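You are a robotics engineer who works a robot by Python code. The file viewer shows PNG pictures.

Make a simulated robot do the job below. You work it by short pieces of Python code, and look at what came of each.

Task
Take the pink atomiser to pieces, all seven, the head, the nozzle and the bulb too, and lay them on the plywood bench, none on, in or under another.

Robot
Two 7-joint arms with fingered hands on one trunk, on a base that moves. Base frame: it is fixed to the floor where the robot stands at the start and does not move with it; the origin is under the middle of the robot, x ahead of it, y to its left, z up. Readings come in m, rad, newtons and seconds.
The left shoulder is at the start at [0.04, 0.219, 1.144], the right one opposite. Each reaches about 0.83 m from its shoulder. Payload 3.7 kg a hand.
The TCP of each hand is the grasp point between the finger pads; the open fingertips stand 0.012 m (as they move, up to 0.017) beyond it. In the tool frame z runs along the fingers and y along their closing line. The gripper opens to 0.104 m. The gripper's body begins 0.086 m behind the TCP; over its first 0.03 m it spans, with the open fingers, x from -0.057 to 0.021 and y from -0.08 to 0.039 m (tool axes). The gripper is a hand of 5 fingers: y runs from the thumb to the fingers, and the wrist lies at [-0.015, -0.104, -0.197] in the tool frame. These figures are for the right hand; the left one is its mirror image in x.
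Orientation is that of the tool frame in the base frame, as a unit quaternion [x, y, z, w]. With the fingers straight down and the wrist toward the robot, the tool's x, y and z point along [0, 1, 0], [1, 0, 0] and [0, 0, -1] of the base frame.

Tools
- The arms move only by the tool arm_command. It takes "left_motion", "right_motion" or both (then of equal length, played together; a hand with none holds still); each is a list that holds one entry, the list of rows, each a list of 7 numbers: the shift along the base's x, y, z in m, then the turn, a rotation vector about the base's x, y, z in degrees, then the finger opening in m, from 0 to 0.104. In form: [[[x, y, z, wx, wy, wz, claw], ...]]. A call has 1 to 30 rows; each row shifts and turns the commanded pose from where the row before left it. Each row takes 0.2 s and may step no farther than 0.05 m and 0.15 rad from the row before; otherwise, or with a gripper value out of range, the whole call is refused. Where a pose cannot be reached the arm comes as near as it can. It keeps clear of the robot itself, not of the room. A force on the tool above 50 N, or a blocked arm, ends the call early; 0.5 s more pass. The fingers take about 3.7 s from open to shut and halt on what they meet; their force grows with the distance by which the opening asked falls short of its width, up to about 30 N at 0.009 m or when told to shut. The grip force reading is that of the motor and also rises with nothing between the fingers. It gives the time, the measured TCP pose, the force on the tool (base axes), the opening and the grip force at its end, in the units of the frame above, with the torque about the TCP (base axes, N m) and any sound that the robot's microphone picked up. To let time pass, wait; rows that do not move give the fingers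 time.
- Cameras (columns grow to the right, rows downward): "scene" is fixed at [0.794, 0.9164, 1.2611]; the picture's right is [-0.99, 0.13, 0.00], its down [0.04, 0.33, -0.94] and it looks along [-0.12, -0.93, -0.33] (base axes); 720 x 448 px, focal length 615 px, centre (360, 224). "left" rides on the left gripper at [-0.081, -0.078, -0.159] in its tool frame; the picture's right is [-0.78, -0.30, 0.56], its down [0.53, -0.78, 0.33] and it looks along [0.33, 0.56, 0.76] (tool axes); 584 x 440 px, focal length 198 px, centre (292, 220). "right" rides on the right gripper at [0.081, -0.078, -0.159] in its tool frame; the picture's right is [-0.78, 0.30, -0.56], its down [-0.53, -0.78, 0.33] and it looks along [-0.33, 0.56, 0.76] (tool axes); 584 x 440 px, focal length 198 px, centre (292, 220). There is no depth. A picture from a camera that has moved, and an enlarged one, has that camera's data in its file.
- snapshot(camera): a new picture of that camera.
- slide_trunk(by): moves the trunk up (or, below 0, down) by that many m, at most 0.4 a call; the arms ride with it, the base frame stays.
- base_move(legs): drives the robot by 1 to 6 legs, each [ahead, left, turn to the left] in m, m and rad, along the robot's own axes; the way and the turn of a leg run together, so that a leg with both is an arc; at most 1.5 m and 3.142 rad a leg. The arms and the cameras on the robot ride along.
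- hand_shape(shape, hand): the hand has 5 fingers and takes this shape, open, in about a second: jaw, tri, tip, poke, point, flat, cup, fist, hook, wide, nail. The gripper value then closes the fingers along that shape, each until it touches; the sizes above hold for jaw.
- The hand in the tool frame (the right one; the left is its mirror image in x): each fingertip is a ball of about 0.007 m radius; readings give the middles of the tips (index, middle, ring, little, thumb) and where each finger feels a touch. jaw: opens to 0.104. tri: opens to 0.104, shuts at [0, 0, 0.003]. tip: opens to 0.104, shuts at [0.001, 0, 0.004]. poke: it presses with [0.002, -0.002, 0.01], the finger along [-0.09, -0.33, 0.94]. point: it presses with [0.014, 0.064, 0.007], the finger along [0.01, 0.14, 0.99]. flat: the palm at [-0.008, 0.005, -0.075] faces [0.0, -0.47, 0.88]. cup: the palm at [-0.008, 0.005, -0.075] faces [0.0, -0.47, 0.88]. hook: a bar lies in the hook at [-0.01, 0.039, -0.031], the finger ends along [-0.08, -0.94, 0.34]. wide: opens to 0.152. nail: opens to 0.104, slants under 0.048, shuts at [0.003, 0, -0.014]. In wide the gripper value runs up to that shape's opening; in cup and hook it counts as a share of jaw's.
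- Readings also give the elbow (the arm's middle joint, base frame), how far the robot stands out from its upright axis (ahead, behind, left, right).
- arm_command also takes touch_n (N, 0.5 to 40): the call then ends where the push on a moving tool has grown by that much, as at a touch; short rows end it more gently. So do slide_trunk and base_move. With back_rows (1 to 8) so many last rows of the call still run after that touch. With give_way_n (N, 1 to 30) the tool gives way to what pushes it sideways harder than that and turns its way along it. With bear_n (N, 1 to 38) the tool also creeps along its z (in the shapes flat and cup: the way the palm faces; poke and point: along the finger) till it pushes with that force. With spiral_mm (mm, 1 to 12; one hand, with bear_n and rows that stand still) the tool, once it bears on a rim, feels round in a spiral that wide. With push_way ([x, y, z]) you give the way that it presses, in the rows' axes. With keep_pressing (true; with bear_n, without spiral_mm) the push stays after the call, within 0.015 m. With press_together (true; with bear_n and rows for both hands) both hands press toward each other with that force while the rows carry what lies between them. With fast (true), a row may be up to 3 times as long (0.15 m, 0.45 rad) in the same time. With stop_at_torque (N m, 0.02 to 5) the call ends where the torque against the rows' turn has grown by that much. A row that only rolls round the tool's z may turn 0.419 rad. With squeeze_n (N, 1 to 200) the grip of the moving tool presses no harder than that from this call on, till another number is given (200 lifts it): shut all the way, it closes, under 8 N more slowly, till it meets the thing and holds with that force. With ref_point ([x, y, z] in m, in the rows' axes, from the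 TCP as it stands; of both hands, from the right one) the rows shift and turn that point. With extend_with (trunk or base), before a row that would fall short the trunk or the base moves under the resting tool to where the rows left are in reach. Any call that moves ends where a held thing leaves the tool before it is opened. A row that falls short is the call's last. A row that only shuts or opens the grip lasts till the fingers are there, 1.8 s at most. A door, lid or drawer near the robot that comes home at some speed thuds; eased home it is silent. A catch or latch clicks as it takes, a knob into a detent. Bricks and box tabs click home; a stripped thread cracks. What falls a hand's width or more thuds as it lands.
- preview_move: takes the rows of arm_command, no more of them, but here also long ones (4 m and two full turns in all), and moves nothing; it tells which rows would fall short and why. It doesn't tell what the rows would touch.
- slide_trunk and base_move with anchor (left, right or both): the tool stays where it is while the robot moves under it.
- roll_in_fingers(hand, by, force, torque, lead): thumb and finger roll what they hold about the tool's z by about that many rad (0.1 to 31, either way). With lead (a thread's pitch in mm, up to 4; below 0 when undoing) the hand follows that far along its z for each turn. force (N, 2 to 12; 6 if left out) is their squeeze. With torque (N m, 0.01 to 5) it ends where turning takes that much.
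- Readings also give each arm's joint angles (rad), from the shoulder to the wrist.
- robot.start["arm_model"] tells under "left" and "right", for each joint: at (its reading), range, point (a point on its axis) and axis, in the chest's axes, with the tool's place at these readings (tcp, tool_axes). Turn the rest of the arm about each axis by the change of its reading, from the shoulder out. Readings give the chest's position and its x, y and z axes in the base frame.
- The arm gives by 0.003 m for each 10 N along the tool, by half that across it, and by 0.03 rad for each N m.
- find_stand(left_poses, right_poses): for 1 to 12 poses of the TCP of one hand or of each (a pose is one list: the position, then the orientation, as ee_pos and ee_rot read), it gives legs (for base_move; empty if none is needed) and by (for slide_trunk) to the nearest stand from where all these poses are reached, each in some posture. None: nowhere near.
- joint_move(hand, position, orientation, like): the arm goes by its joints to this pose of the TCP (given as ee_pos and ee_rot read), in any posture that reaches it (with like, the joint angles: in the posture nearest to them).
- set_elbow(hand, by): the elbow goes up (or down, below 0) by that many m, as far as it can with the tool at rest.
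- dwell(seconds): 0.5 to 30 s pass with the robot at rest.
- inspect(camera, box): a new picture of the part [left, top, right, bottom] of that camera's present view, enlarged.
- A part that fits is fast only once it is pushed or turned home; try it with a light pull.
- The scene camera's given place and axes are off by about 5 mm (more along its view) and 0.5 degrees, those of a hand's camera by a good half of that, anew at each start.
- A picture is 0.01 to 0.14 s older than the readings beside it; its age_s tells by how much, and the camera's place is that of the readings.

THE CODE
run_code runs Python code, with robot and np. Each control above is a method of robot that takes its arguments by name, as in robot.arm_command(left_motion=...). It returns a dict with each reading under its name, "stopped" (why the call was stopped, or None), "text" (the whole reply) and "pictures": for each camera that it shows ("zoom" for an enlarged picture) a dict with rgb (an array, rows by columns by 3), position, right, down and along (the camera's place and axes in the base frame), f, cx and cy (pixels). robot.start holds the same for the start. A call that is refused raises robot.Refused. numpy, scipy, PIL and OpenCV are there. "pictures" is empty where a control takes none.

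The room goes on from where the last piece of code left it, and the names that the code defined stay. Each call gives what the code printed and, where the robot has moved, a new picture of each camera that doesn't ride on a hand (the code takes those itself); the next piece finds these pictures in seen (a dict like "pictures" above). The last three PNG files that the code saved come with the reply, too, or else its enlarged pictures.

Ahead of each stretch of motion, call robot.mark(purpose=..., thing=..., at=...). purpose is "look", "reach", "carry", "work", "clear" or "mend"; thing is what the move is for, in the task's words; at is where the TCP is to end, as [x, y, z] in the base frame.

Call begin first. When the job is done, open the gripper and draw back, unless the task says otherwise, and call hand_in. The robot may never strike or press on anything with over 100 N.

Request:
begin()

```text
The code runs in /workdir/runs/start0.
t: 0.0
left_ee_pos: [0.4848, 0.3685, 1.1108]
left_ee_rot: [0.707, 0.707, -0.001, 0.0]
left_ft_force: [-0.8, 0.3, -0.4]
left_ft_torque: [0.03, 0.0, 0.03]
left_gripper_width: 0.1036
left_grasp_force: 0.0
left_shape: jaw
left_fingertips: [[-0.0061, 0.0579, 0.0025], [0.0113, 0.0588, 0.0043], [0.0275, 0.0599, -0.0003], [0.0428, 0.058, -0.0192], [0.0003, -0.0594, 0.0022]]
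left_joint angles: [1.333, 1.138, -0.681, 1.805, 1.26, -1.696, 0.49]
left_elbow: [0.1816, 0.5004, 1.1274]
right_ee_pos: [0.4262, -0.009, 1.0939]
right_ee_rot: [0.707, 0.707, -0.001, -0.001]
right_ft_force: [0.2, -0.8, 0.0]
right_ft_torque: [0.0, 0.01, -0.03]
right_gripper_width: 0.1036
right_grasp_force: 0.1
right_shape: jaw
right_fingertips: [[0.0063, 0.0576, 0.0027], [-0.0103, 0.0587, 0.0037], [-0.0282, 0.0587, 0.0003], [-0.0431, 0.0579, -0.0185], [-0.0001, -0.059, 0.002]]
right_joint angles: [1.883, 0.361, -1.386, 1.969, -1.838, 1.745, -1.588]
right_elbow: [0.3278, -0.3135, 1.2396]
trunk travel left (down, up): [-0.381, 0.09]
robot x, y, heading: [0.0019, 0.0003, -0.0]
stands out: [0.561, 0.355, 0.579, 0.372]
chest position: [0.0013, 0.0026, 1.1446]
chest axes: [[1.0, 0.0, -0.0019], [0.0, 1.0, -0.0016], [0.0019, 0.0016, 1.0]]
at 0 s; pictures: scene
```

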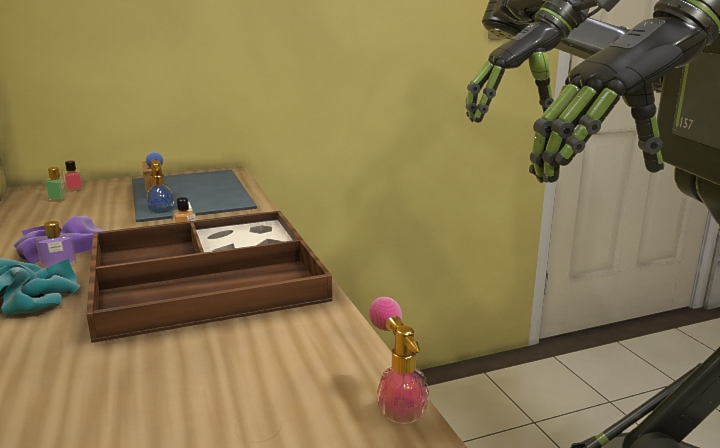

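```python
from PIL import Image
import json
print(robot.start.keys())
def save(p,name,scale=1):
    im=Image.fromarray(np.asarray(p['rgb']).astype(np.uint8))
    if scale!=1: im=im.resize((int(im.width*scale),int(im.height*scale)),Image.LANCZOS)
    im.save(name)
def meta(p): return {k:(np.round(v,4).tolist() if not isinstance(v,str) else v) for k,v in p.items() if k!='rgb'}
z=robot.inspect(camera='scene',box=[330,285,470,435])
print(z['text']); print(meta(z['pictures']['zoom'])); save(z['pictures']['zoom'],'z.png')
l=robot.snapshot(camera='left'); r=robot.snapshot(camera='right')
print(meta(l['pictures']['left']));print(meta(r['pictures']['right']))
save(l['pictures']['left'],'l.png',2);save(r['pictures']['right'],'r.png',2)
print(robot.start['arm_model'])
```

```text
dict_keys(['stopped', 'text', 't', 'left_ee_pos', 'left_ee_rot', 'left_ft_force', 'left_ft_torque', 'left_gripper_width', 'left_grasp_force', 'left_shape', 'left_fingertips', 'left_joint angles', 'left_elbow', 'right_ee_pos', 'right_ee_rot', 'right_ft_force', 'right_ft_torque', 'right_gripper_width', 'right_grasp_force', 'right_shape', 'right_fingertips', 'right_joint angles', 'right_elbow', 'trunk travel left (down, up)', 'robot x, y, heading', 'stands out', 'chest position', 'chest axes', 'pictures', 'arm_model'])
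2.99 times; it has an f, cx and cy of its own
{'position': [0.794, 0.9164, 1.2611], 'right': [-0.9912, 0.1322, 0.0], 'down': [0.0442, 0.3316, -0.9424], 'along': [-0.1246, -0.9341, -0.3346], 'f': 1838.1, 'cx': 240.5, 'cy': -182.2, 'age_s': 0.027}
{'position': [0.4074, 0.2871, 1.2696], 'right': [-0.2974, -0.7769, -0.5549], 'down': [-0.7774, 0.5345, -0.3315], 'along': [0.5542, 0.3328, -0.7629], 'f': 197.9, 'cx': 292.0, 'cy': 220.0, 'age_s': 0.04}
{'position': [0.3471, 0.0741, 1.253], 'right': [0.2976, -0.7751, 0.5573], 'down': [-0.7772, -0.5357, -0.3301], 'along': [0.5544, -0.3349, -0.7619], 'f': 197.9, 'cx': 292.0, 'cy': 220.0, 'age_s': 0.031}
{'left': {'at': [1.33308, 1.13813, -0.6805, 1.80519, 1.2603, -1.69646, 0.49096], 'range': [[-1.15192, 2.96706], [-0.40143, 2.56563], [-2.56563, 2.56563], [0.03491, 2.51327], [-2.86234, 2.86234], [-2.00713, 2.00713], [-3.00197, 3.00197]], 'point': [[0.0378, 0.1488, 0.0009], [0.0378, 0.2173, 0.001], [0.0766, 0.3037, -0.0082], [0.1818, 0.5001, -0.0172], [0.2515, 0.4726, 0.0426], [0.3753, 0.3793, 0.1675], [0.4085, 0.3794, 0.1237]], 'axis': [[0.0, -1.0, -0.0016], [0.2337, -0.0015, 0.9723], [-0.4076, -0.908, 0.0965], [0.5392, -0.3246, -0.7771], [-0.6221, 0.4684, -0.6273], [-0.3758, -0.8816, -0.2857], [-0.6035, -0.0012, 0.7974]], 'slides': [False, False, False, False, False, False, False], 'tcp': [0.4802, 0.3646, -0.0295], 'tool_axes': [[-0.0002, 1.0, 0.0013], [1.0, 0.0002, 0.0021], [0.0021, 0.0013, -1.0]]}, 'right': {'at': [1.88356, 0.36198, -1.38614, 1.96803, -1.83766, 1.74446, -1.58773], 'range': [[-1.15192, 2.96706], [-0.40143, 2.56563], [-2.56563, 2.56563], [0.03491, 2.51327], [-2.86234, 2.86234], [-2.00713, 2.00713], [-3.00197, 3.00197]], 'point': [[0.0378, -0.1524, 0.0004], [0.0378, -0.2209, 0.0003], [0.1224, -0.2547, 0.0278], [0.3254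, -0.315, 0.0976], [0.3353, -0.2222, 0.1192], [0.3172, -0.0262, 0.149], [0.3504, -0.0261, 0.1052]], 'axis': [[0.0, -1.0, -0.0016], [0.3095, 0.0015, -0.9509], [0.8893, -0.3545, 0.2889], [-0.366, -0.1731, 0.9144], [-0.0912, 0.9845, 0.1499], [-0.7968, 0.0181, -0.604], [0.6041, 0.0018, -0.7969]], 'slides': [False, False, False, False, False, False, False], 'tcp': [0.4222, -0.0107, -0.0479], 'tool_axes': [[-0.0001, 1.0, 0.0022], [1.0, 0.0001, 0.0028], [0.0028, 0.0022, -1.0]]}}
at 0 s; pictures: z.png, l.png, r.png
```

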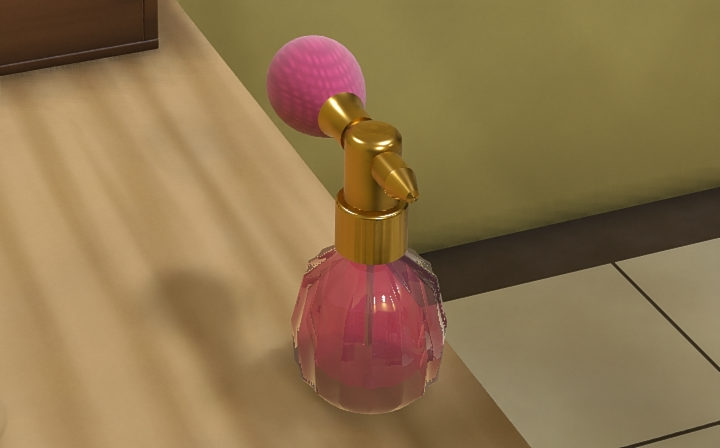

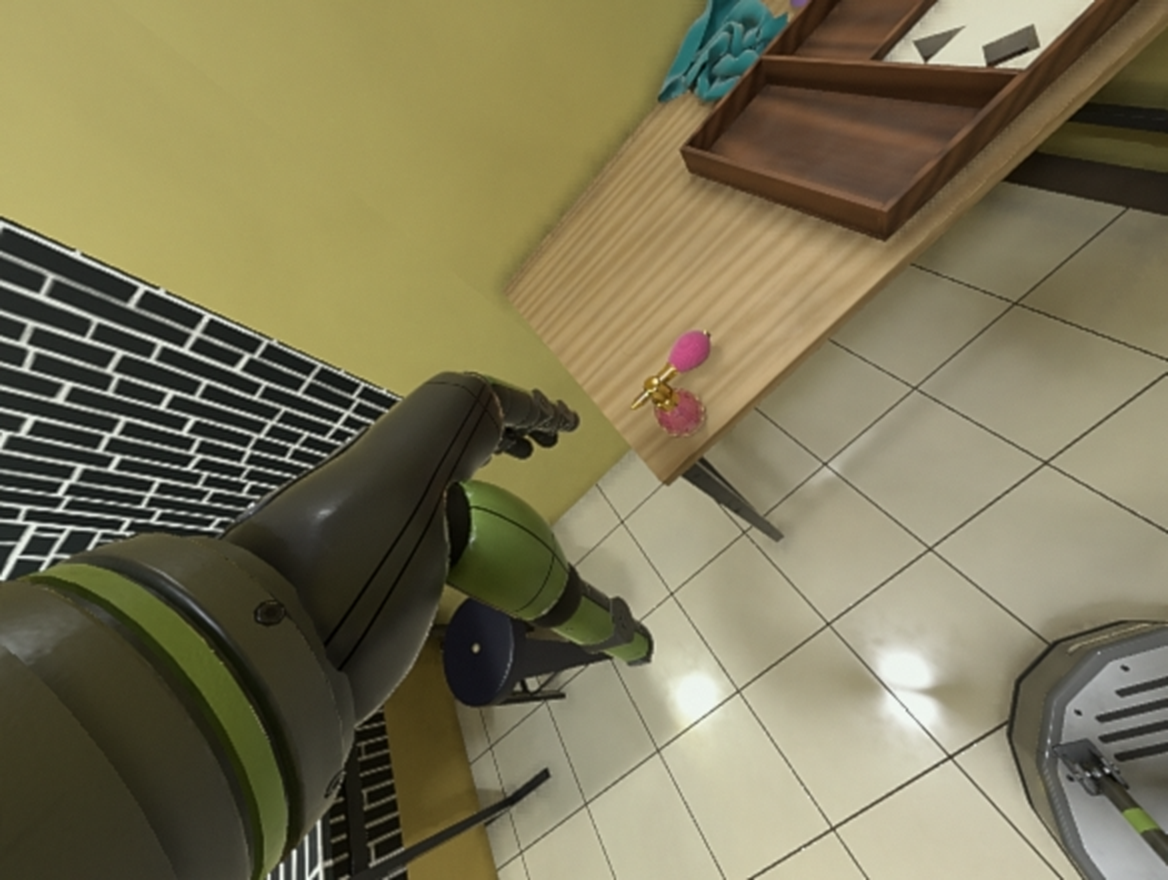

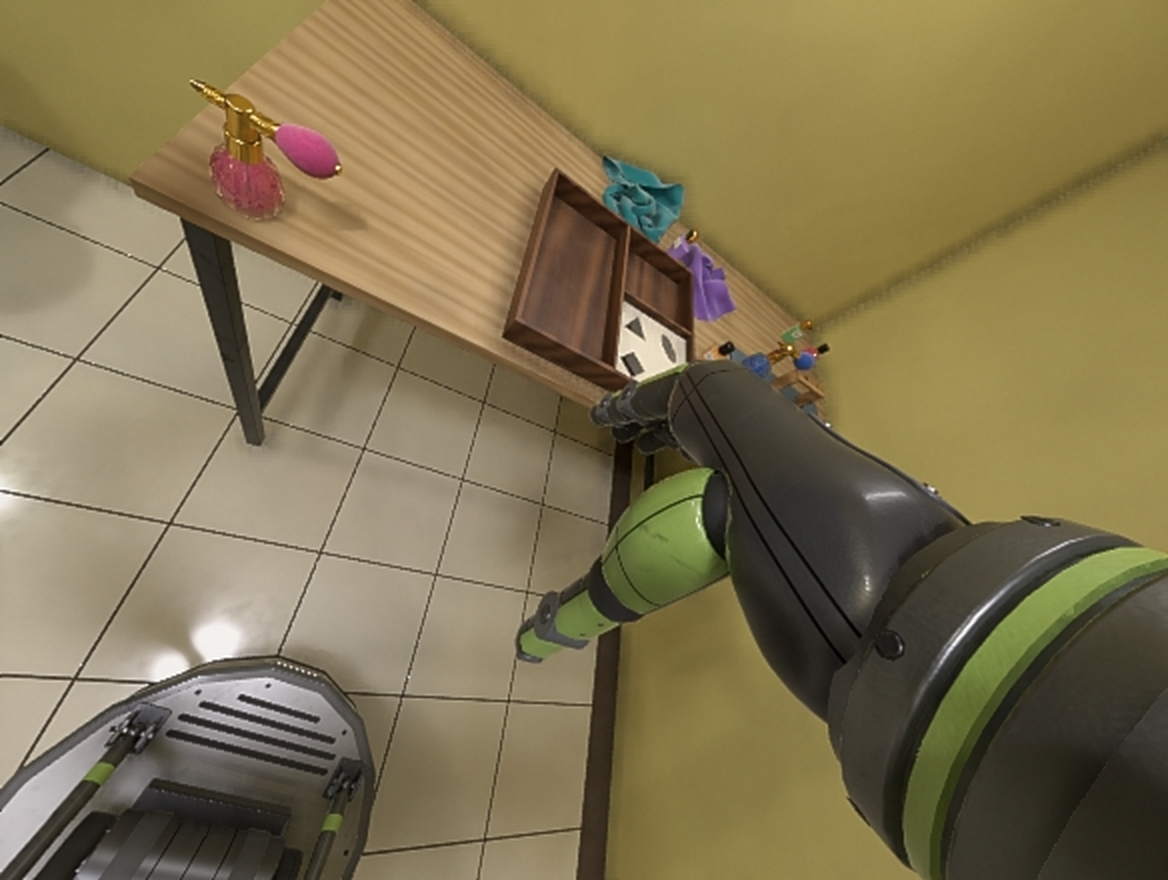

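```python
S0=robot.start['pictures']['scene']; L0=l['pictures']['left']; R0=r['pictures']['right']
zs=robot.inspect(camera='scene',box=[350,290,450,380])['pictures']['zoom']; save(zs,'zs.png',2)
zl=robot.inspect(camera='left',box=[295,155,380,225])['pictures']['zoom']; save(zl,'zl.png',2)
zr=robot.inspect(camera='right',box=[80,30,185,115])['pictures']['zoom']; save(zr,'zr.png',2)
for p in (zs,zl,zr): print(meta(p),p['rgb'].shape)
```

```text
{'position': [0.794, 0.9164, 1.2611], 'right': [-0.9912, 0.1322, 0.0], 'down': [0.0442, 0.3316, -0.9424], 'along': [-0.1246, -0.9341, -0.3346], 'f': 3063.5, 'cx': 160.9, 'cy': -328.5, 'age_s': 0.027} (448, 720, 3)
{'position': [0.4074, 0.2871, 1.2696], 'right': [-0.2974, -0.7769, -0.5549], 'down': [-0.7774, 0.5345, -0.3315], 'along': [0.5542, 0.3328, -0.7629], 'f': 1243.7, 'cx': 6.0, 'cy': 408.6, 'age_s': 0.04} (440, 584, 3)
{'position': [0.3471, 0.0741, 1.253], 'right': [0.2976, -0.7751, 0.5573], 'down': [-0.7772, -0.5357, -0.3301], 'along': [0.5544, -0.3349, -0.7619], 'f': 1024.2, 'cx': 1117.6, 'cy': 983.5, 'age_s': 0.031} (440, 584, 3)
at 0 s; pictures: zs.png, zl.png, zr.png
```

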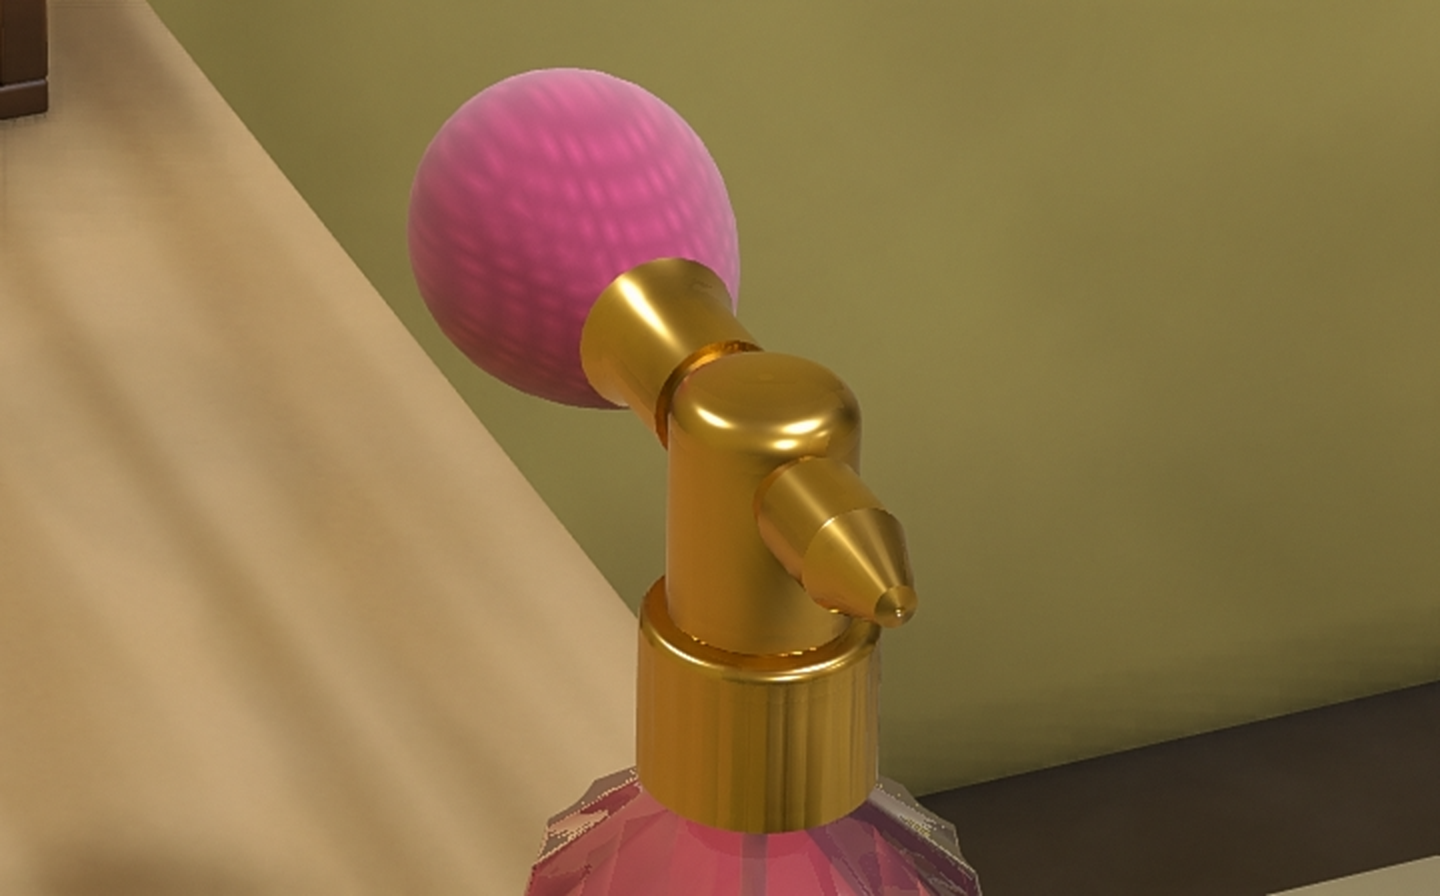

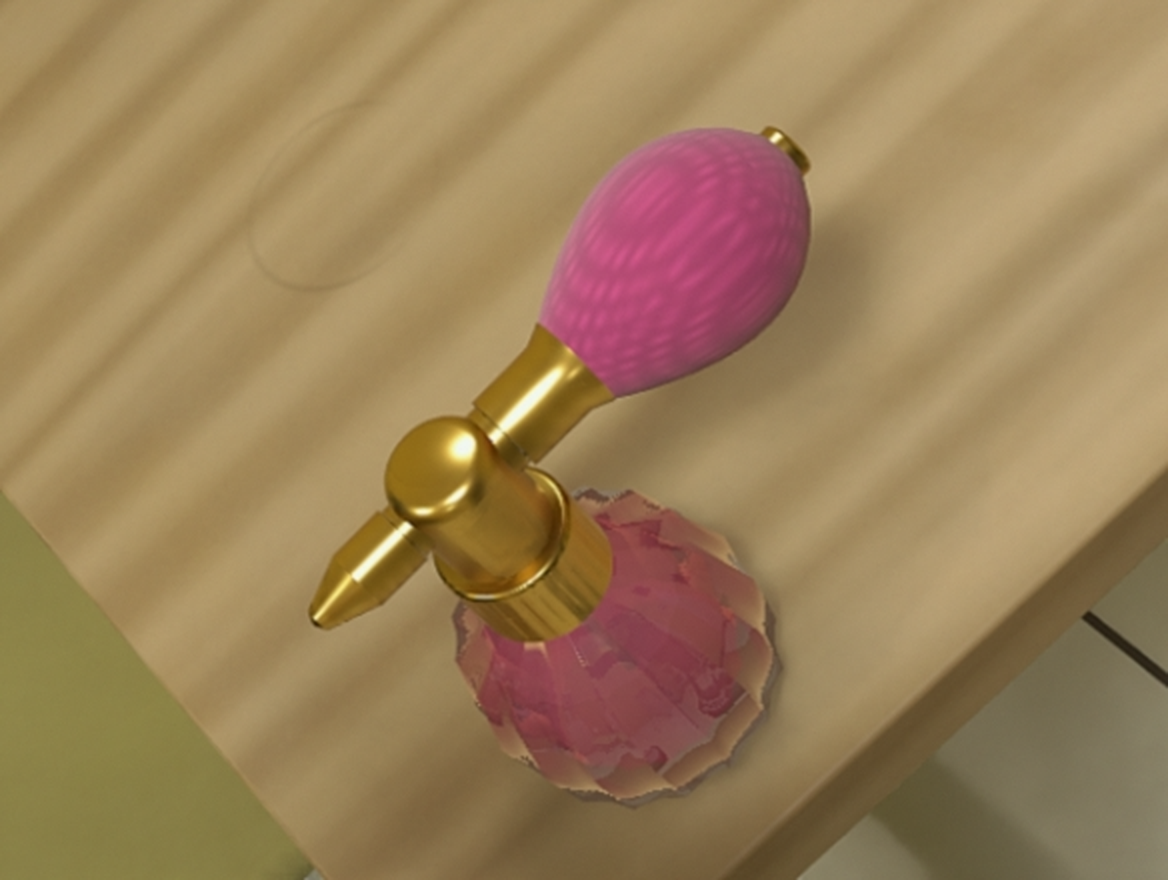

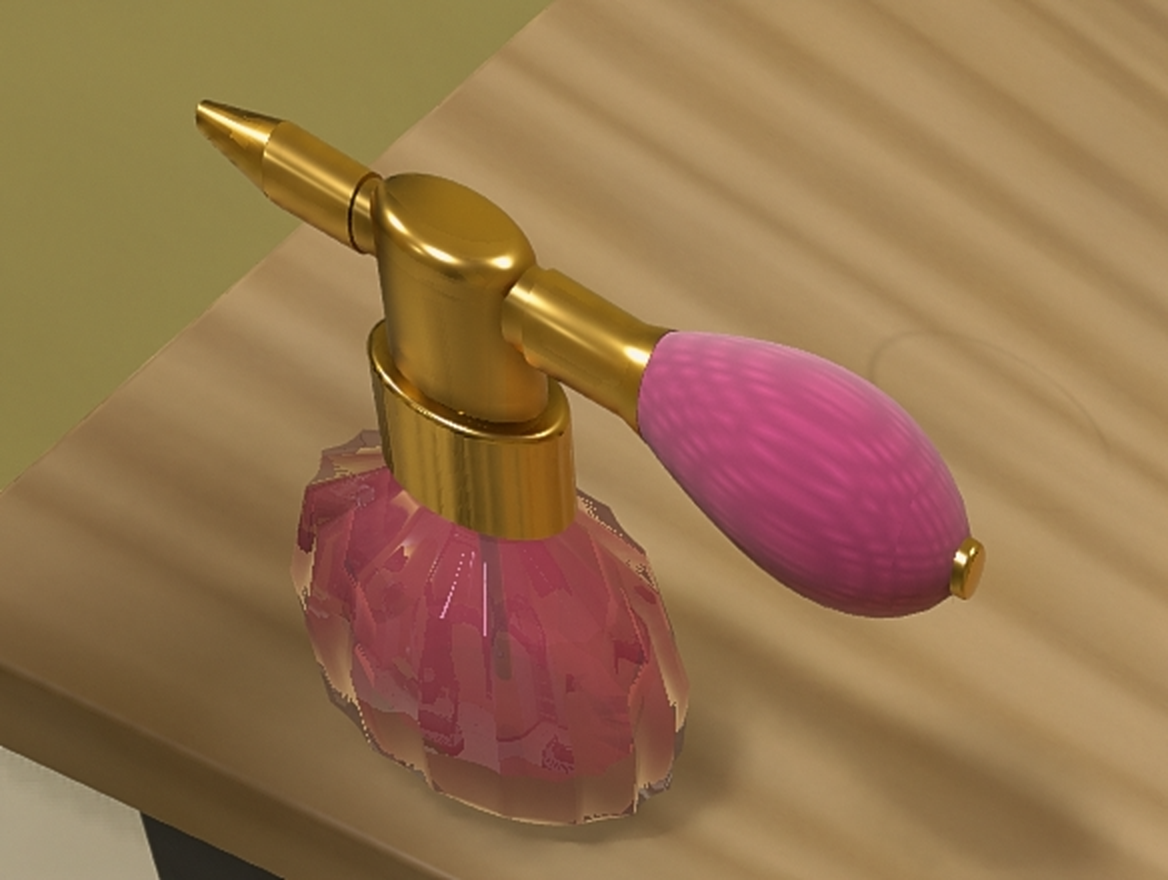

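```python
def ray(p,u,v,s=1):
    u=u/s;v=v/s
    d=np.array(p['along'])+np.array(p['right'])*(u-p['cx'])/p['f']+np.array(p['down'])*(v-p['cy'])/p['f']
    return np.array(p['position'],float),d/np.linalg.norm(d)
def tri(*rs):
    A=np.zeros((3,3));b=np.zeros(3)
    for o,d in rs:
        M=np.eye(3)-np.outer(d,d);A+=M;b+=M@o
    x=np.linalg.solve(A,b)
    return np.round(x,4),[round(float(np.linalg.norm(np.cross(x-o,d))),4) for o,d in rs]
def proj(p,X,s=1):
    d=np.array(X)-np.array(p['position']); zz=d@np.array(p['along'])
    return np.array([p['cx']+p['f']*(d@np.array(p['right']))/zz,p['cy']+p['f']*(d@np.array(p['down']))/zz])*s
def onz(p,u,v,z,s=1):
    o,d=ray(p,u,v,s);return np.round(o+d*(z-o[2])/d[2],4)
print('nozzle tip',tri(ray(zs,897,611,2),ray(zl,317,620,2),ray(zr,201,110,2)))
print('head top',tri(ray(zs,765,385,2),ray(zl,430,463,2),ray(zr,452,213,2)))
print('bulb end',tri(ray(zl,788,147,2),ray(zr,972,569,2)))
print('bulb ctr',tri(ray(zs,573,238,2),ray(zl,692,245,2),ray(zr,830,482,2)))
print('bulb neck',tri(ray(zs,659,335,2),ray(zl,577,361,2),ray(zr,655,382,2)))
print('collar top',tri(ray(zs,758,622,2),ray(zl,503,533,2),ray(zr,470,378,2)))
print('collar bottom',tri(ray(zs,758,768,2),ray(zl,545,573,2),ray(zr,482,480,2)))
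print('bench corner',tri(ray(L0,665,483,2),ray(R0,131,178,2)))
print('tray corner',tri(ray(L0,886,239,2),ray(R0,503,338,2),ray(S0,332,301)))
print('tray corner2',tri(ray(L0,681,150,2),ray(R0,556,170,2),ray(S0,87,314)))
a=robot.inspect(camera='scene',box=[110,140,230,230])['pictures']['zoom']; save(a,'a.png',2)
b=robot.inspect(camera='scene',box=[360,360,450,430])['pictures']['zoom']; save(b,'b.png',2)
c=robot.inspect(camera='scene',box=[70,190,350,350])['pictures']['zoom']; save(c,'c.png',2)
```

```text
nozzle tip (array([0.6595, 0.3719, 0.9225]), [0.0014, 0.0018, 0.0012])
head top (array([0.667 , 0.3397, 0.9313]), [0.0017, 0.002, 0.0006])
bulb end (array([0.6836, 0.2648, 0.9228]), [0.0012, 0.0012])
bulb ctr (array([0.6793, 0.2864, 0.9227]), [0.0011, 0.0018, 0.0012])
bulb neck (array([0.6732, 0.3118, 0.9228]), [0.0018, 0.0019, 0.001])
collar top (array([0.6671, 0.3395, 0.902 ]), [0.0016, 0.0019, 0.0009])
collar bottom (array([0.6668, 0.339 , 0.8831]), [0.0013, 0.0012, 0.0006])
bench corner (array([0.6057, 0.3983, 0.8308]), [0.0016, 0.0016])
tray corner (array([0.7226, 0.054 , 0.8257]), [0.0012, 0.0008, 0.0011])
tray corner2 (array([1.0603, 0.1316, 0.8659]), [0.0034, 0.0007, 0.0027])
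at 0 s; pictures: a.png, b.png, c.png
```

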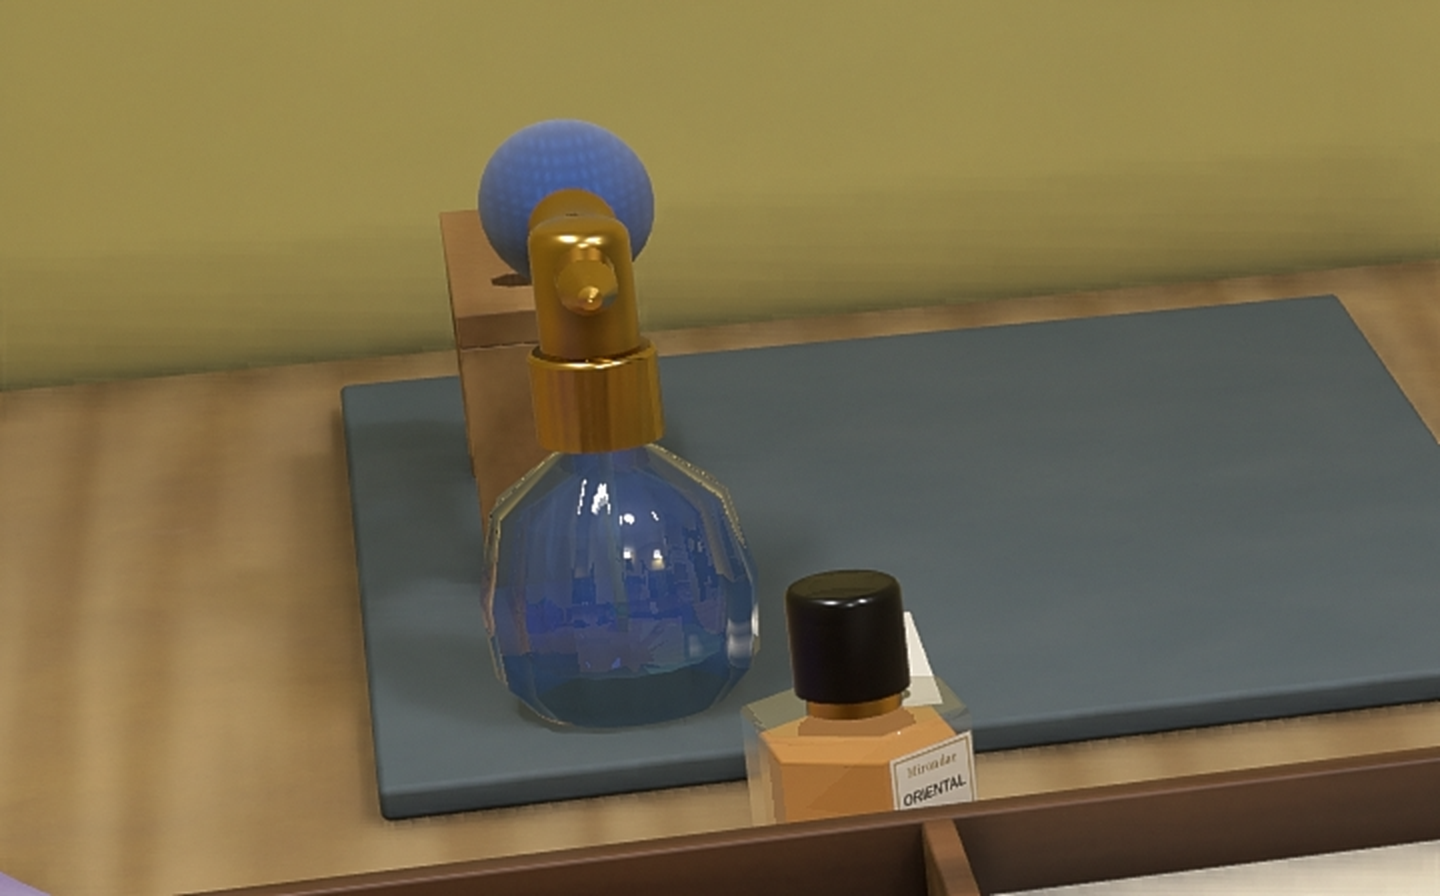

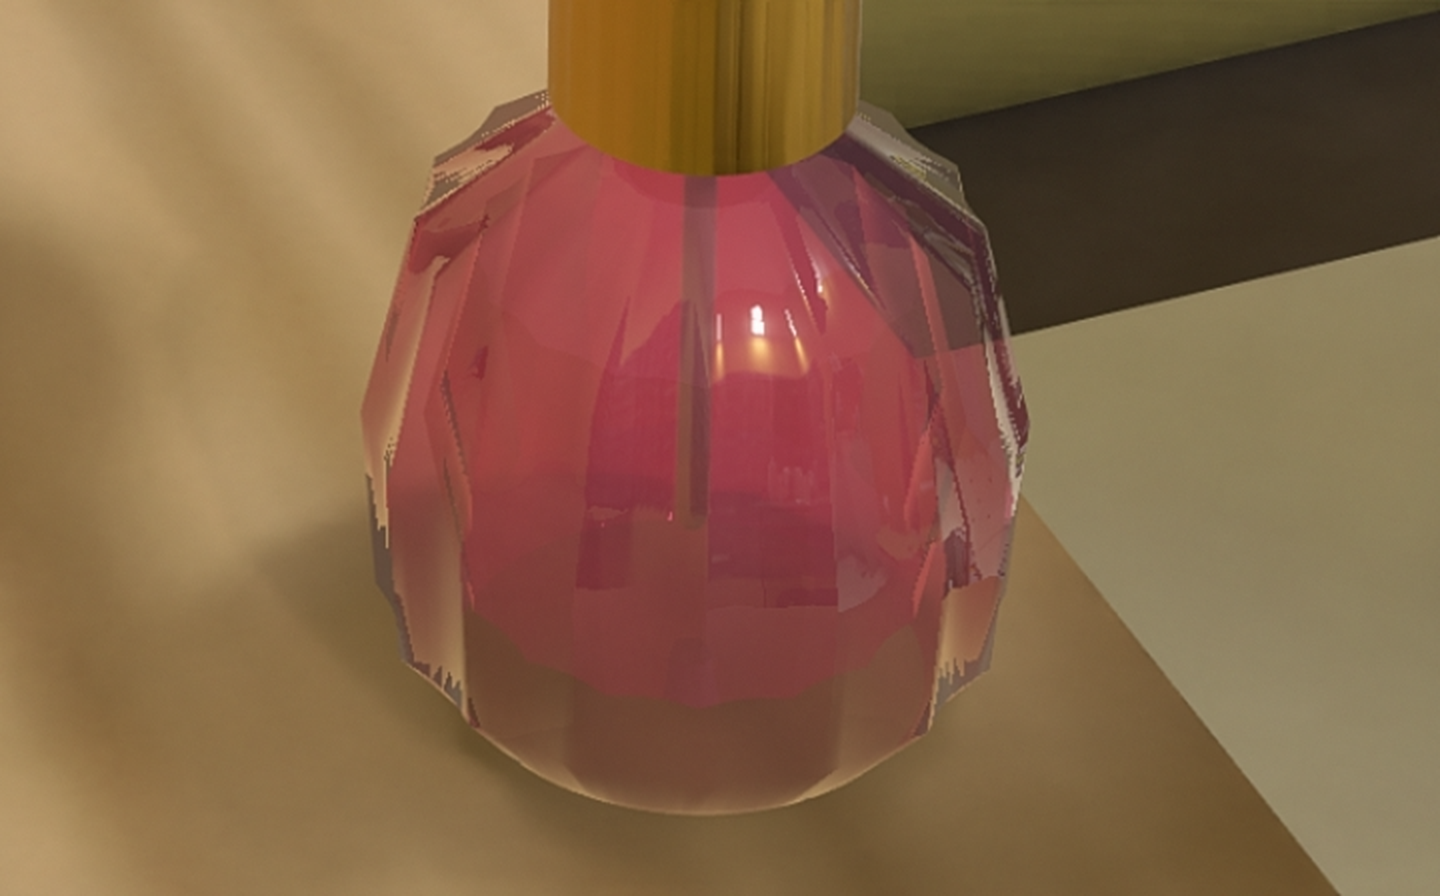

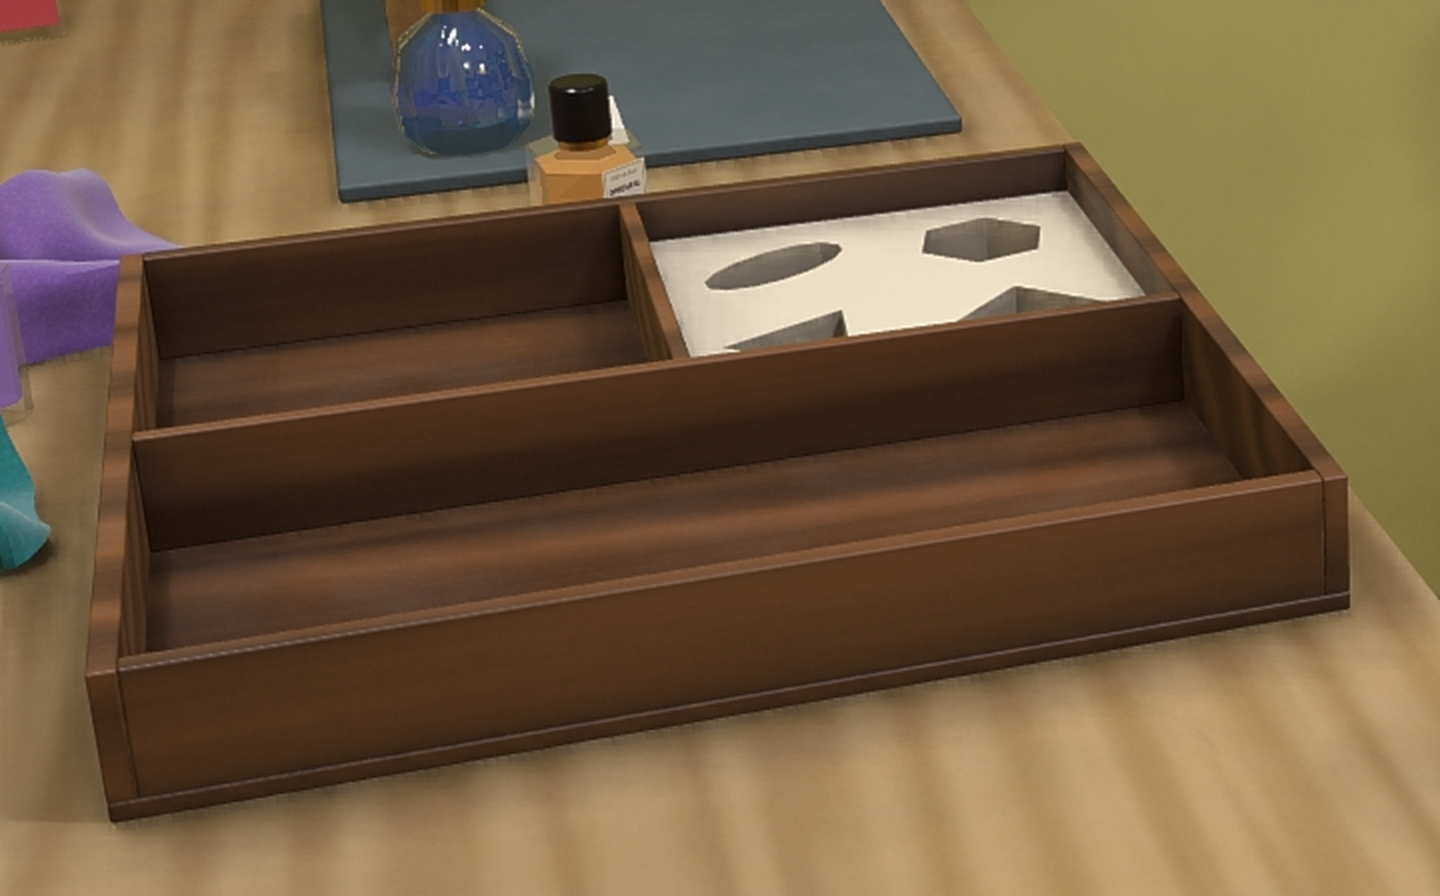

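```python
from scipy.spatial.transform import Rotation as Rot, Slerp
from scipy.optimize import least_squares
np.set_printoptions(precision=4,suppress=True,linewidth=160)
for zz in (0.45,0.65): print('stool',zz,onz(L0,476,648,zz,2))
print('stool feet',onz(L0,612,657,0,2),onz(L0,562,695,0,2))
print('bench leg foot',onz(L0,778,538,0,2),onz(R0,254,444,0,2))
print('base front',onz(L0,1048,643,0.2,2),onz(R0,322,672,0.2,2),tri(ray(L0,1048,643,2),ray(R0,275,656,2)))
print('edge',onz(S0,465,446,0.825),onz(S0,243,167,0.825),onz(L0,665,483,0.825,2),onz(L0,503,292,0.825,2),onz(R0,131,178,0.825,2))
# profile in the scene picture: points on the vertical plane through the axis
AX=np.array([0.667,0.3395])
def onplane(p,u,v,s=1,c=AX):
    o,d=ray(p,u,v,s); n=np.array([c[0]-o[0],c[1]-o[1],0]);n/=np.linalg.norm(n)
    t=(np.array([c[0],c[1],0])-o)@n/(d@n); return o+t*d
for nm,p,pl,pr in [('shoulder0',b,(497,105),(895,118)),('shoulder1',b,(413,218),(985,225)),('belly',b,(361,412),(1029,425)),('low',b,(375,580),(1008,585)),('collar bot',zs,(637,768),(878,772)),('collar top',zs,(638,622),(881,626)),('head',zs,(668,415),(861,418))]:
    A=onplane(p,*pl,2);B=onplane(p,*pr,2);print(nm,(A+B)/2,np.linalg.norm(A-B))
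print('tube end',onplane(b,690,525,2),np.linalg.norm(onplane(b,675,510,2)-onplane(b,706,510,2)))
print('foot front',onz(b,700,815,0.825,2))
import inspect as _i
print([m for m in dir(robot) if not m.startswith('_')])
```

```text
stool 0.45 [0.644  1.1484 0.45  ]
stool 0.65 [0.5863 0.9382 0.65  ]
stool feet [0.5454 1.0238 0.    ] [0.5012 1.2542 0.    ]
bench leg foot [0.6529 0.383  0.    ] [0.6511 0.3858 0.    ]
base front [0.2769 0.0819 0.2   ] [ 0.2691 -0.0339  0.2   ] (array([0.2591, 0.0548, 0.058 ]), [0.0006, 0.0006])
edge [0.6144 0.4044 0.825 ] [ 0.8994 -0.8292  0.825 ] [0.6066 0.4001 0.825 ] [1.1739 0.5341 0.825 ] [0.611  0.4027 0.825 ]
shoulder0 [0.6688 0.3391 0.882 ] 0.034362462731108365
shoulder1 [0.6684 0.3392 0.8709] 0.049655387267712764
belly [0.6683 0.3392 0.8508] 0.05855627319389294
low [0.6682 0.3392 0.8337] 0.05596594222186209
collar bot [0.6682 0.3392 0.8837] 0.0267252701314036
collar top [0.6684 0.3392 0.9023] 0.026700303529744226
head [0.6685 0.3392 0.9282] 0.020932875217695456
tube end [0.6683 0.3392 0.8397] 0.0027316940149665794
foot front [0.6713 0.3599 0.825 ]
['Refused', 'start']
at 0 s; pictures: none, as the robot has not moved
```

```python
AM=robot.start['arm_model']
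def fk(h,q):
    m=AM[h];R=np.eye(3);t=np.zeros(3);pts=[]
    for i in range(7):
        a=np.array(m['axis'][i]);a=a/np.linalg.norm(a);p=np.array(m['point'][i])
        pts.append(R@p+t)
        Ri=Rot.from_rotvec(a*(q[i]-m['at'][i])).as_matrix()
        t=R@(p-Ri@p)+t;R=R@Ri
    return R@np.array(m['tcp'])+t,R@np.array(m['tool_axes']).T,np.array(pts)
TH=np.radians(13.0)
RB=Rot.from_euler('z',TH).as_matrix()
DOWN=np.array([[0,1,0],[1,0,0],[0,0,-1.]]).T
def ori(h,tilt=0,yaw=0,pitch=0,frame=RB):
    # tilt: hand leans out to its own side (about the closing line); yaw about vertical; pitch: hand leans back toward its wrist
    s=1 if h=='right' else -1
    return frame@Rot.from_euler('z',yaw,degrees=True).as_matrix()@Rot.from_euler('x',s*tilt,degrees=True).as_matrix()@Rot.from_euler('y',-pitch,degrees=True).as_matrix()@DOWN
def ik(h,p,R,q0,w=0.02):
    rg=np.array(AM[h]['range']);mid=rg.mean(1);hw=(rg[:,1]-rg[:,0])/2
    def f(q):
        a,B,_=fk(h,q)
        return np.r_[(a-p)*10,Rot.from_matrix(B@R.T).as_rotvec()*3,w*((q-mid)/hw)**3,0.003*(q-q0)]
    s=least_squares(f,np.clip(q0,rg[:,0]+.01,rg[:,1]-.01),bounds=(rg[:,0],rg[:,1]))
    return s.x,np.linalg.norm(s.fun[:6]),np.min(np.minimum(s.x-rg[:,0],rg[:,1]-s.x))
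I3=np.eye(3)
keys={'left':[('head',(0,0,.921),30,0),('noz',(0,.02,.922),90,0),('noz down',(0.11,0,.84),0,-20),('bottle',(0,0,.853),55,20)],
'right':[('bulb',(0,-.053,.922),50,0),('bulb down',(0.15,-.2,.845),30,0),('head',(0,0,.921),0,0),('collar',(0,0,.893),0,50),('put',(0.1,-.12,.83),0,40),('up',(0,0,.98),0,50)]}
for D,Y in [(0.45,0.03),(0.52,0.03)]:
  print('stand',D,Y)
  for h in keys:
    q=np.array(AM[h]['at'])
    for nm,p,t,y in keys[h]:
        q,e,m=ik(h,np.array(p)+[D,Y,-1.1446],ori(h,t,y,0,I3),q)
        print(h,nm,np.round(q,2),round(e,4),round(m,2),np.round(fk(h,q)[2][3]+[0,0,1.1446],2))
```

```text
stand 0.45 0.03
left head [ 1.    0.72 -1.14  2.16  0.7  -1.21  1.52] 0.0001 0.35 [0.25 0.41 1.02]
left noz [ 0.63  0.94 -1.21  1.89  0.94  0.24  1.57] 0.0 0.62 [0.16 0.46 0.99]
left noz down [ 1.2   0.43 -1.39  1.55  0.76 -1.12  0.85] 0.0 0.83 [0.32 0.33 1.04]
left bottle [ 0.12  0.43 -0.57  2.15  0.14 -0.92  1.51] 0.0001 0.36 [0.09 0.34 0.86]
right bulb [ 0.67  0.76 -0.9   2.14 -2.44  0.87 -1.67] 0.0002 0.37 [ 0.2  -0.43  0.96]
right bulb down [ 1.22  0.82 -1.48  1.46 -1.87  0.58 -2.26] 0.0001 0.74 [ 0.26 -0.44  1.07]
right head [ 1.79  0.2  -1.89  1.9  -2.1   1.36 -1.32] 0.0001 0.6 [ 0.35 -0.26  1.21]
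right collar [ 1.62  0.44 -1.82  1.87 -2.03  0.83 -2.37] 0.0001 0.63 [ 0.33 -0.34  1.16]
right put [ 1.51  0.61 -1.87  1.57 -1.91  0.64 -2.69] 0.0002 0.31 [ 0.31 -0.39  1.12]
right up [ 1.76  0.46 -1.69  1.88 -1.8   0.95 -2.47] 0.0001 0.53 [ 0.33 -0.34  1.2 ]
stand 0.52 0.03
left head [ 1.04  0.63 -1.1   1.89  0.79 -1.12  1.34] 0.0 0.62 [0.27 0.39 1.02]
left noz [ 0.92  0.84 -1.44  1.63  0.85  0.34  1.81] 0.0001 0.88 [0.22 0.44 1.01]
left noz down [ 1.24  0.29 -1.37  1.18  0.89 -1.    0.63] 0.0 0.69 [0.33 0.29 1.05]
left bottle [ 0.31  0.4  -0.59  1.92  0.26 -0.86  1.47] 0.0 0.59 [0.15 0.33 0.87]
right bulb [ 0.96  0.74 -1.14  1.87 -2.29  0.69 -1.7 ] 0.0001 0.58 [ 0.25 -0.42  1.01]
right bulb down [ 1.22  0.6  -1.37  1.05 -1.63  0.63 -2.64] 0.0003 0.37 [ 0.29 -0.38  1.06]
right head [ 1.72  0.19 -1.84  1.64 -2.11  1.28 -1.55] 0.0001 0.59 [ 0.35 -0.26  1.19]
right collar [ 1.6   0.37 -1.8   1.57 -1.82  0.76 -2.68] 0.0002 0.32 [ 0.34 -0.32  1.15]
right put [ 1.53  0.45 -1.92  1.22 -1.57  0.57 -3.  ] 0.0568 0.0 [ 0.33 -0.34  1.13]
right up [ 1.7   0.39 -1.65  1.58 -1.68  0.93 -2.75] 0.0002 0.25 [ 0.34 -0.32  1.18]
at 0 s; pictures: none, as the robot has not moved
```

```python
tgt=np.r_[AX,0]-RB@np.array([0.48,0.03,0])
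d=tgt[:2]-np.array(robot.start['robot x, y, heading'][:2])
M=np.array([[np.sin(TH),-(1-np.cos(TH))],[1-np.cos(TH),np.sin(TH)]])/TH
v=np.linalg.solve(M,d);print(tgt,v)
endL=tgt+RB@np.array(robot.start['left_ee_pos'])
robot.mark(purpose='reach',thing='pink atomiser',at=[float(x) for x in endL])
st=robot.base_move(legs=[[float(v[0]),float(v[1]),float(TH)]])
print(st['text'])
st=robot.hand_shape(shape='tri',hand='left')
st=robot.hand_shape(shape='tri',hand='right')
print(st['text'])
L1=robot.snapshot(camera='left')['pictures']['left'];R1=robot.snapshot(camera='right')['pictures']['right']
save(L1,'l.png',2);save(R1,'r.png',2)
```

```text
[0.2061 0.2023 0.    ] [0.2262 0.178 ]
t: 2.5
left_ee_pos: [0.5974, 0.6711, 1.1082]
left_ee_rot: [0.625, 0.781, -0.002, 0.0]
left_ft_force: [0.1, -0.1, -0.4]
left_ft_torque: [-0.02, 0.0, 0.0]
left_gripper_width: 0.1036
left_grasp_force: 0.0
left_shape: jaw
left_fingertips: [[-0.0061, 0.0579, 0.0025], [0.0113, 0.0588, 0.0043], [0.0275, 0.0599, -0.0003], [0.0428, 0.058, -0.0192], [0.0003, -0.0594, 0.0022]]
left_joint angles: [1.333, 1.136, -0.681, 1.801, 1.26, -1.696, 0.49]
left_elbow: [0.2738, 0.7351, 1.1259]
right_ee_pos: [0.6219, 0.2921, 1.0926]
right_ee_rot: [0.625, 0.78, -0.002, 0.0]
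right_ft_force: [0.5, -0.4, 0.1]
right_ft_torque: [0.0, 0.05, -0.03]
right_gripper_width: 0.1036
right_grasp_force: 0.1
right_shape: jaw
right_fingertips: [[0.0063, 0.0576, 0.0027], [-0.0103, 0.0587, 0.0037], [-0.0282, 0.0587, 0.0003], [-0.0431, 0.0579, -0.0185], [-0.0001, -0.059, 0.002]]
right_joint angles: [1.883, 0.36, -1.388, 1.963, -1.838, 1.745, -1.59]
right_elbow: [0.593, -0.0273, 1.2436]
trunk travel left (down, up): [-0.381, 0.09]
robot x, y, heading: [0.2017, 0.2041, 0.219]
stands out: [0.562, 0.355, 0.579, 0.37]
chest position: [0.2054, 0.2075, 1.1443]
chest axes: [[0.976, 0.2177, -0.0026], [-0.2178, 0.976, -0.0023], [0.002, 0.0028, 1.0]]
t: 4.2
left_ee_pos: [0.5968, 0.6698, 1.1097]
left_ee_rot: [0.625, 0.781, -0.002, 0.001]
left_ft_force: [-0.1, 0.4, -0.1]
left_ft_torque: [-0.01, 0.03, -0.01]
left_gripper_width: 0.1019
left_grasp_force: 0.1
left_shape: tri
left_fingertips: [[-0.0086, 0.0583, 0.0032], [0.0084, 0.0591, 0.0044], [0.0252, -0.0066, -0.0546], [0.0354, -0.0086, -0.0621], [0.0002, -0.0597, 0.0016]]
left_joint angles: [1.333, 1.138, -0.681, 1.803, 1.26, -1.696, 0.489]
left_elbow: [0.2738, 0.7351, 1.1259]
right_ee_pos: [0.6216, 0.291, 1.0936]
right_ee_rot: [0.625, 0.78, -0.001, 0.0]
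right_ft_force: [0.5, -0.9, 0.7]
right_ft_torque: [0.01, 0.02, 0.01]
right_gripper_width: 0.1022
right_grasp_force: 0.1
right_shape: tri
right_fingertips: [[0.0096, 0.058, 0.0034], [-0.009, 0.058, 0.0039], [-0.0251, -0.0067, -0.0515], [-0.0356, -0.0088, -0.0542], [-0.0001, -0.059, 0.002]]
right_joint angles: [1.883, 0.36, -1.388, 1.965, -1.838, 1.745, -1.588]
right_elbow: [0.593, -0.0273, 1.2436]
trunk travel left (down, up): [-0.381, 0.09]
robot x, y, heading: [0.2017, 0.2041, 0.219]
stands out: [0.561, 0.355, 0.578, 0.371]
chest position: [0.2056, 0.207, 1.1437]
chest axes: [[0.976, 0.2176, -0.0019], [-0.2176, 0.976, -0.0016], [0.0015, 0.002, 1.0]]
at 4 s; pictures: scene, l.png, r.png
```

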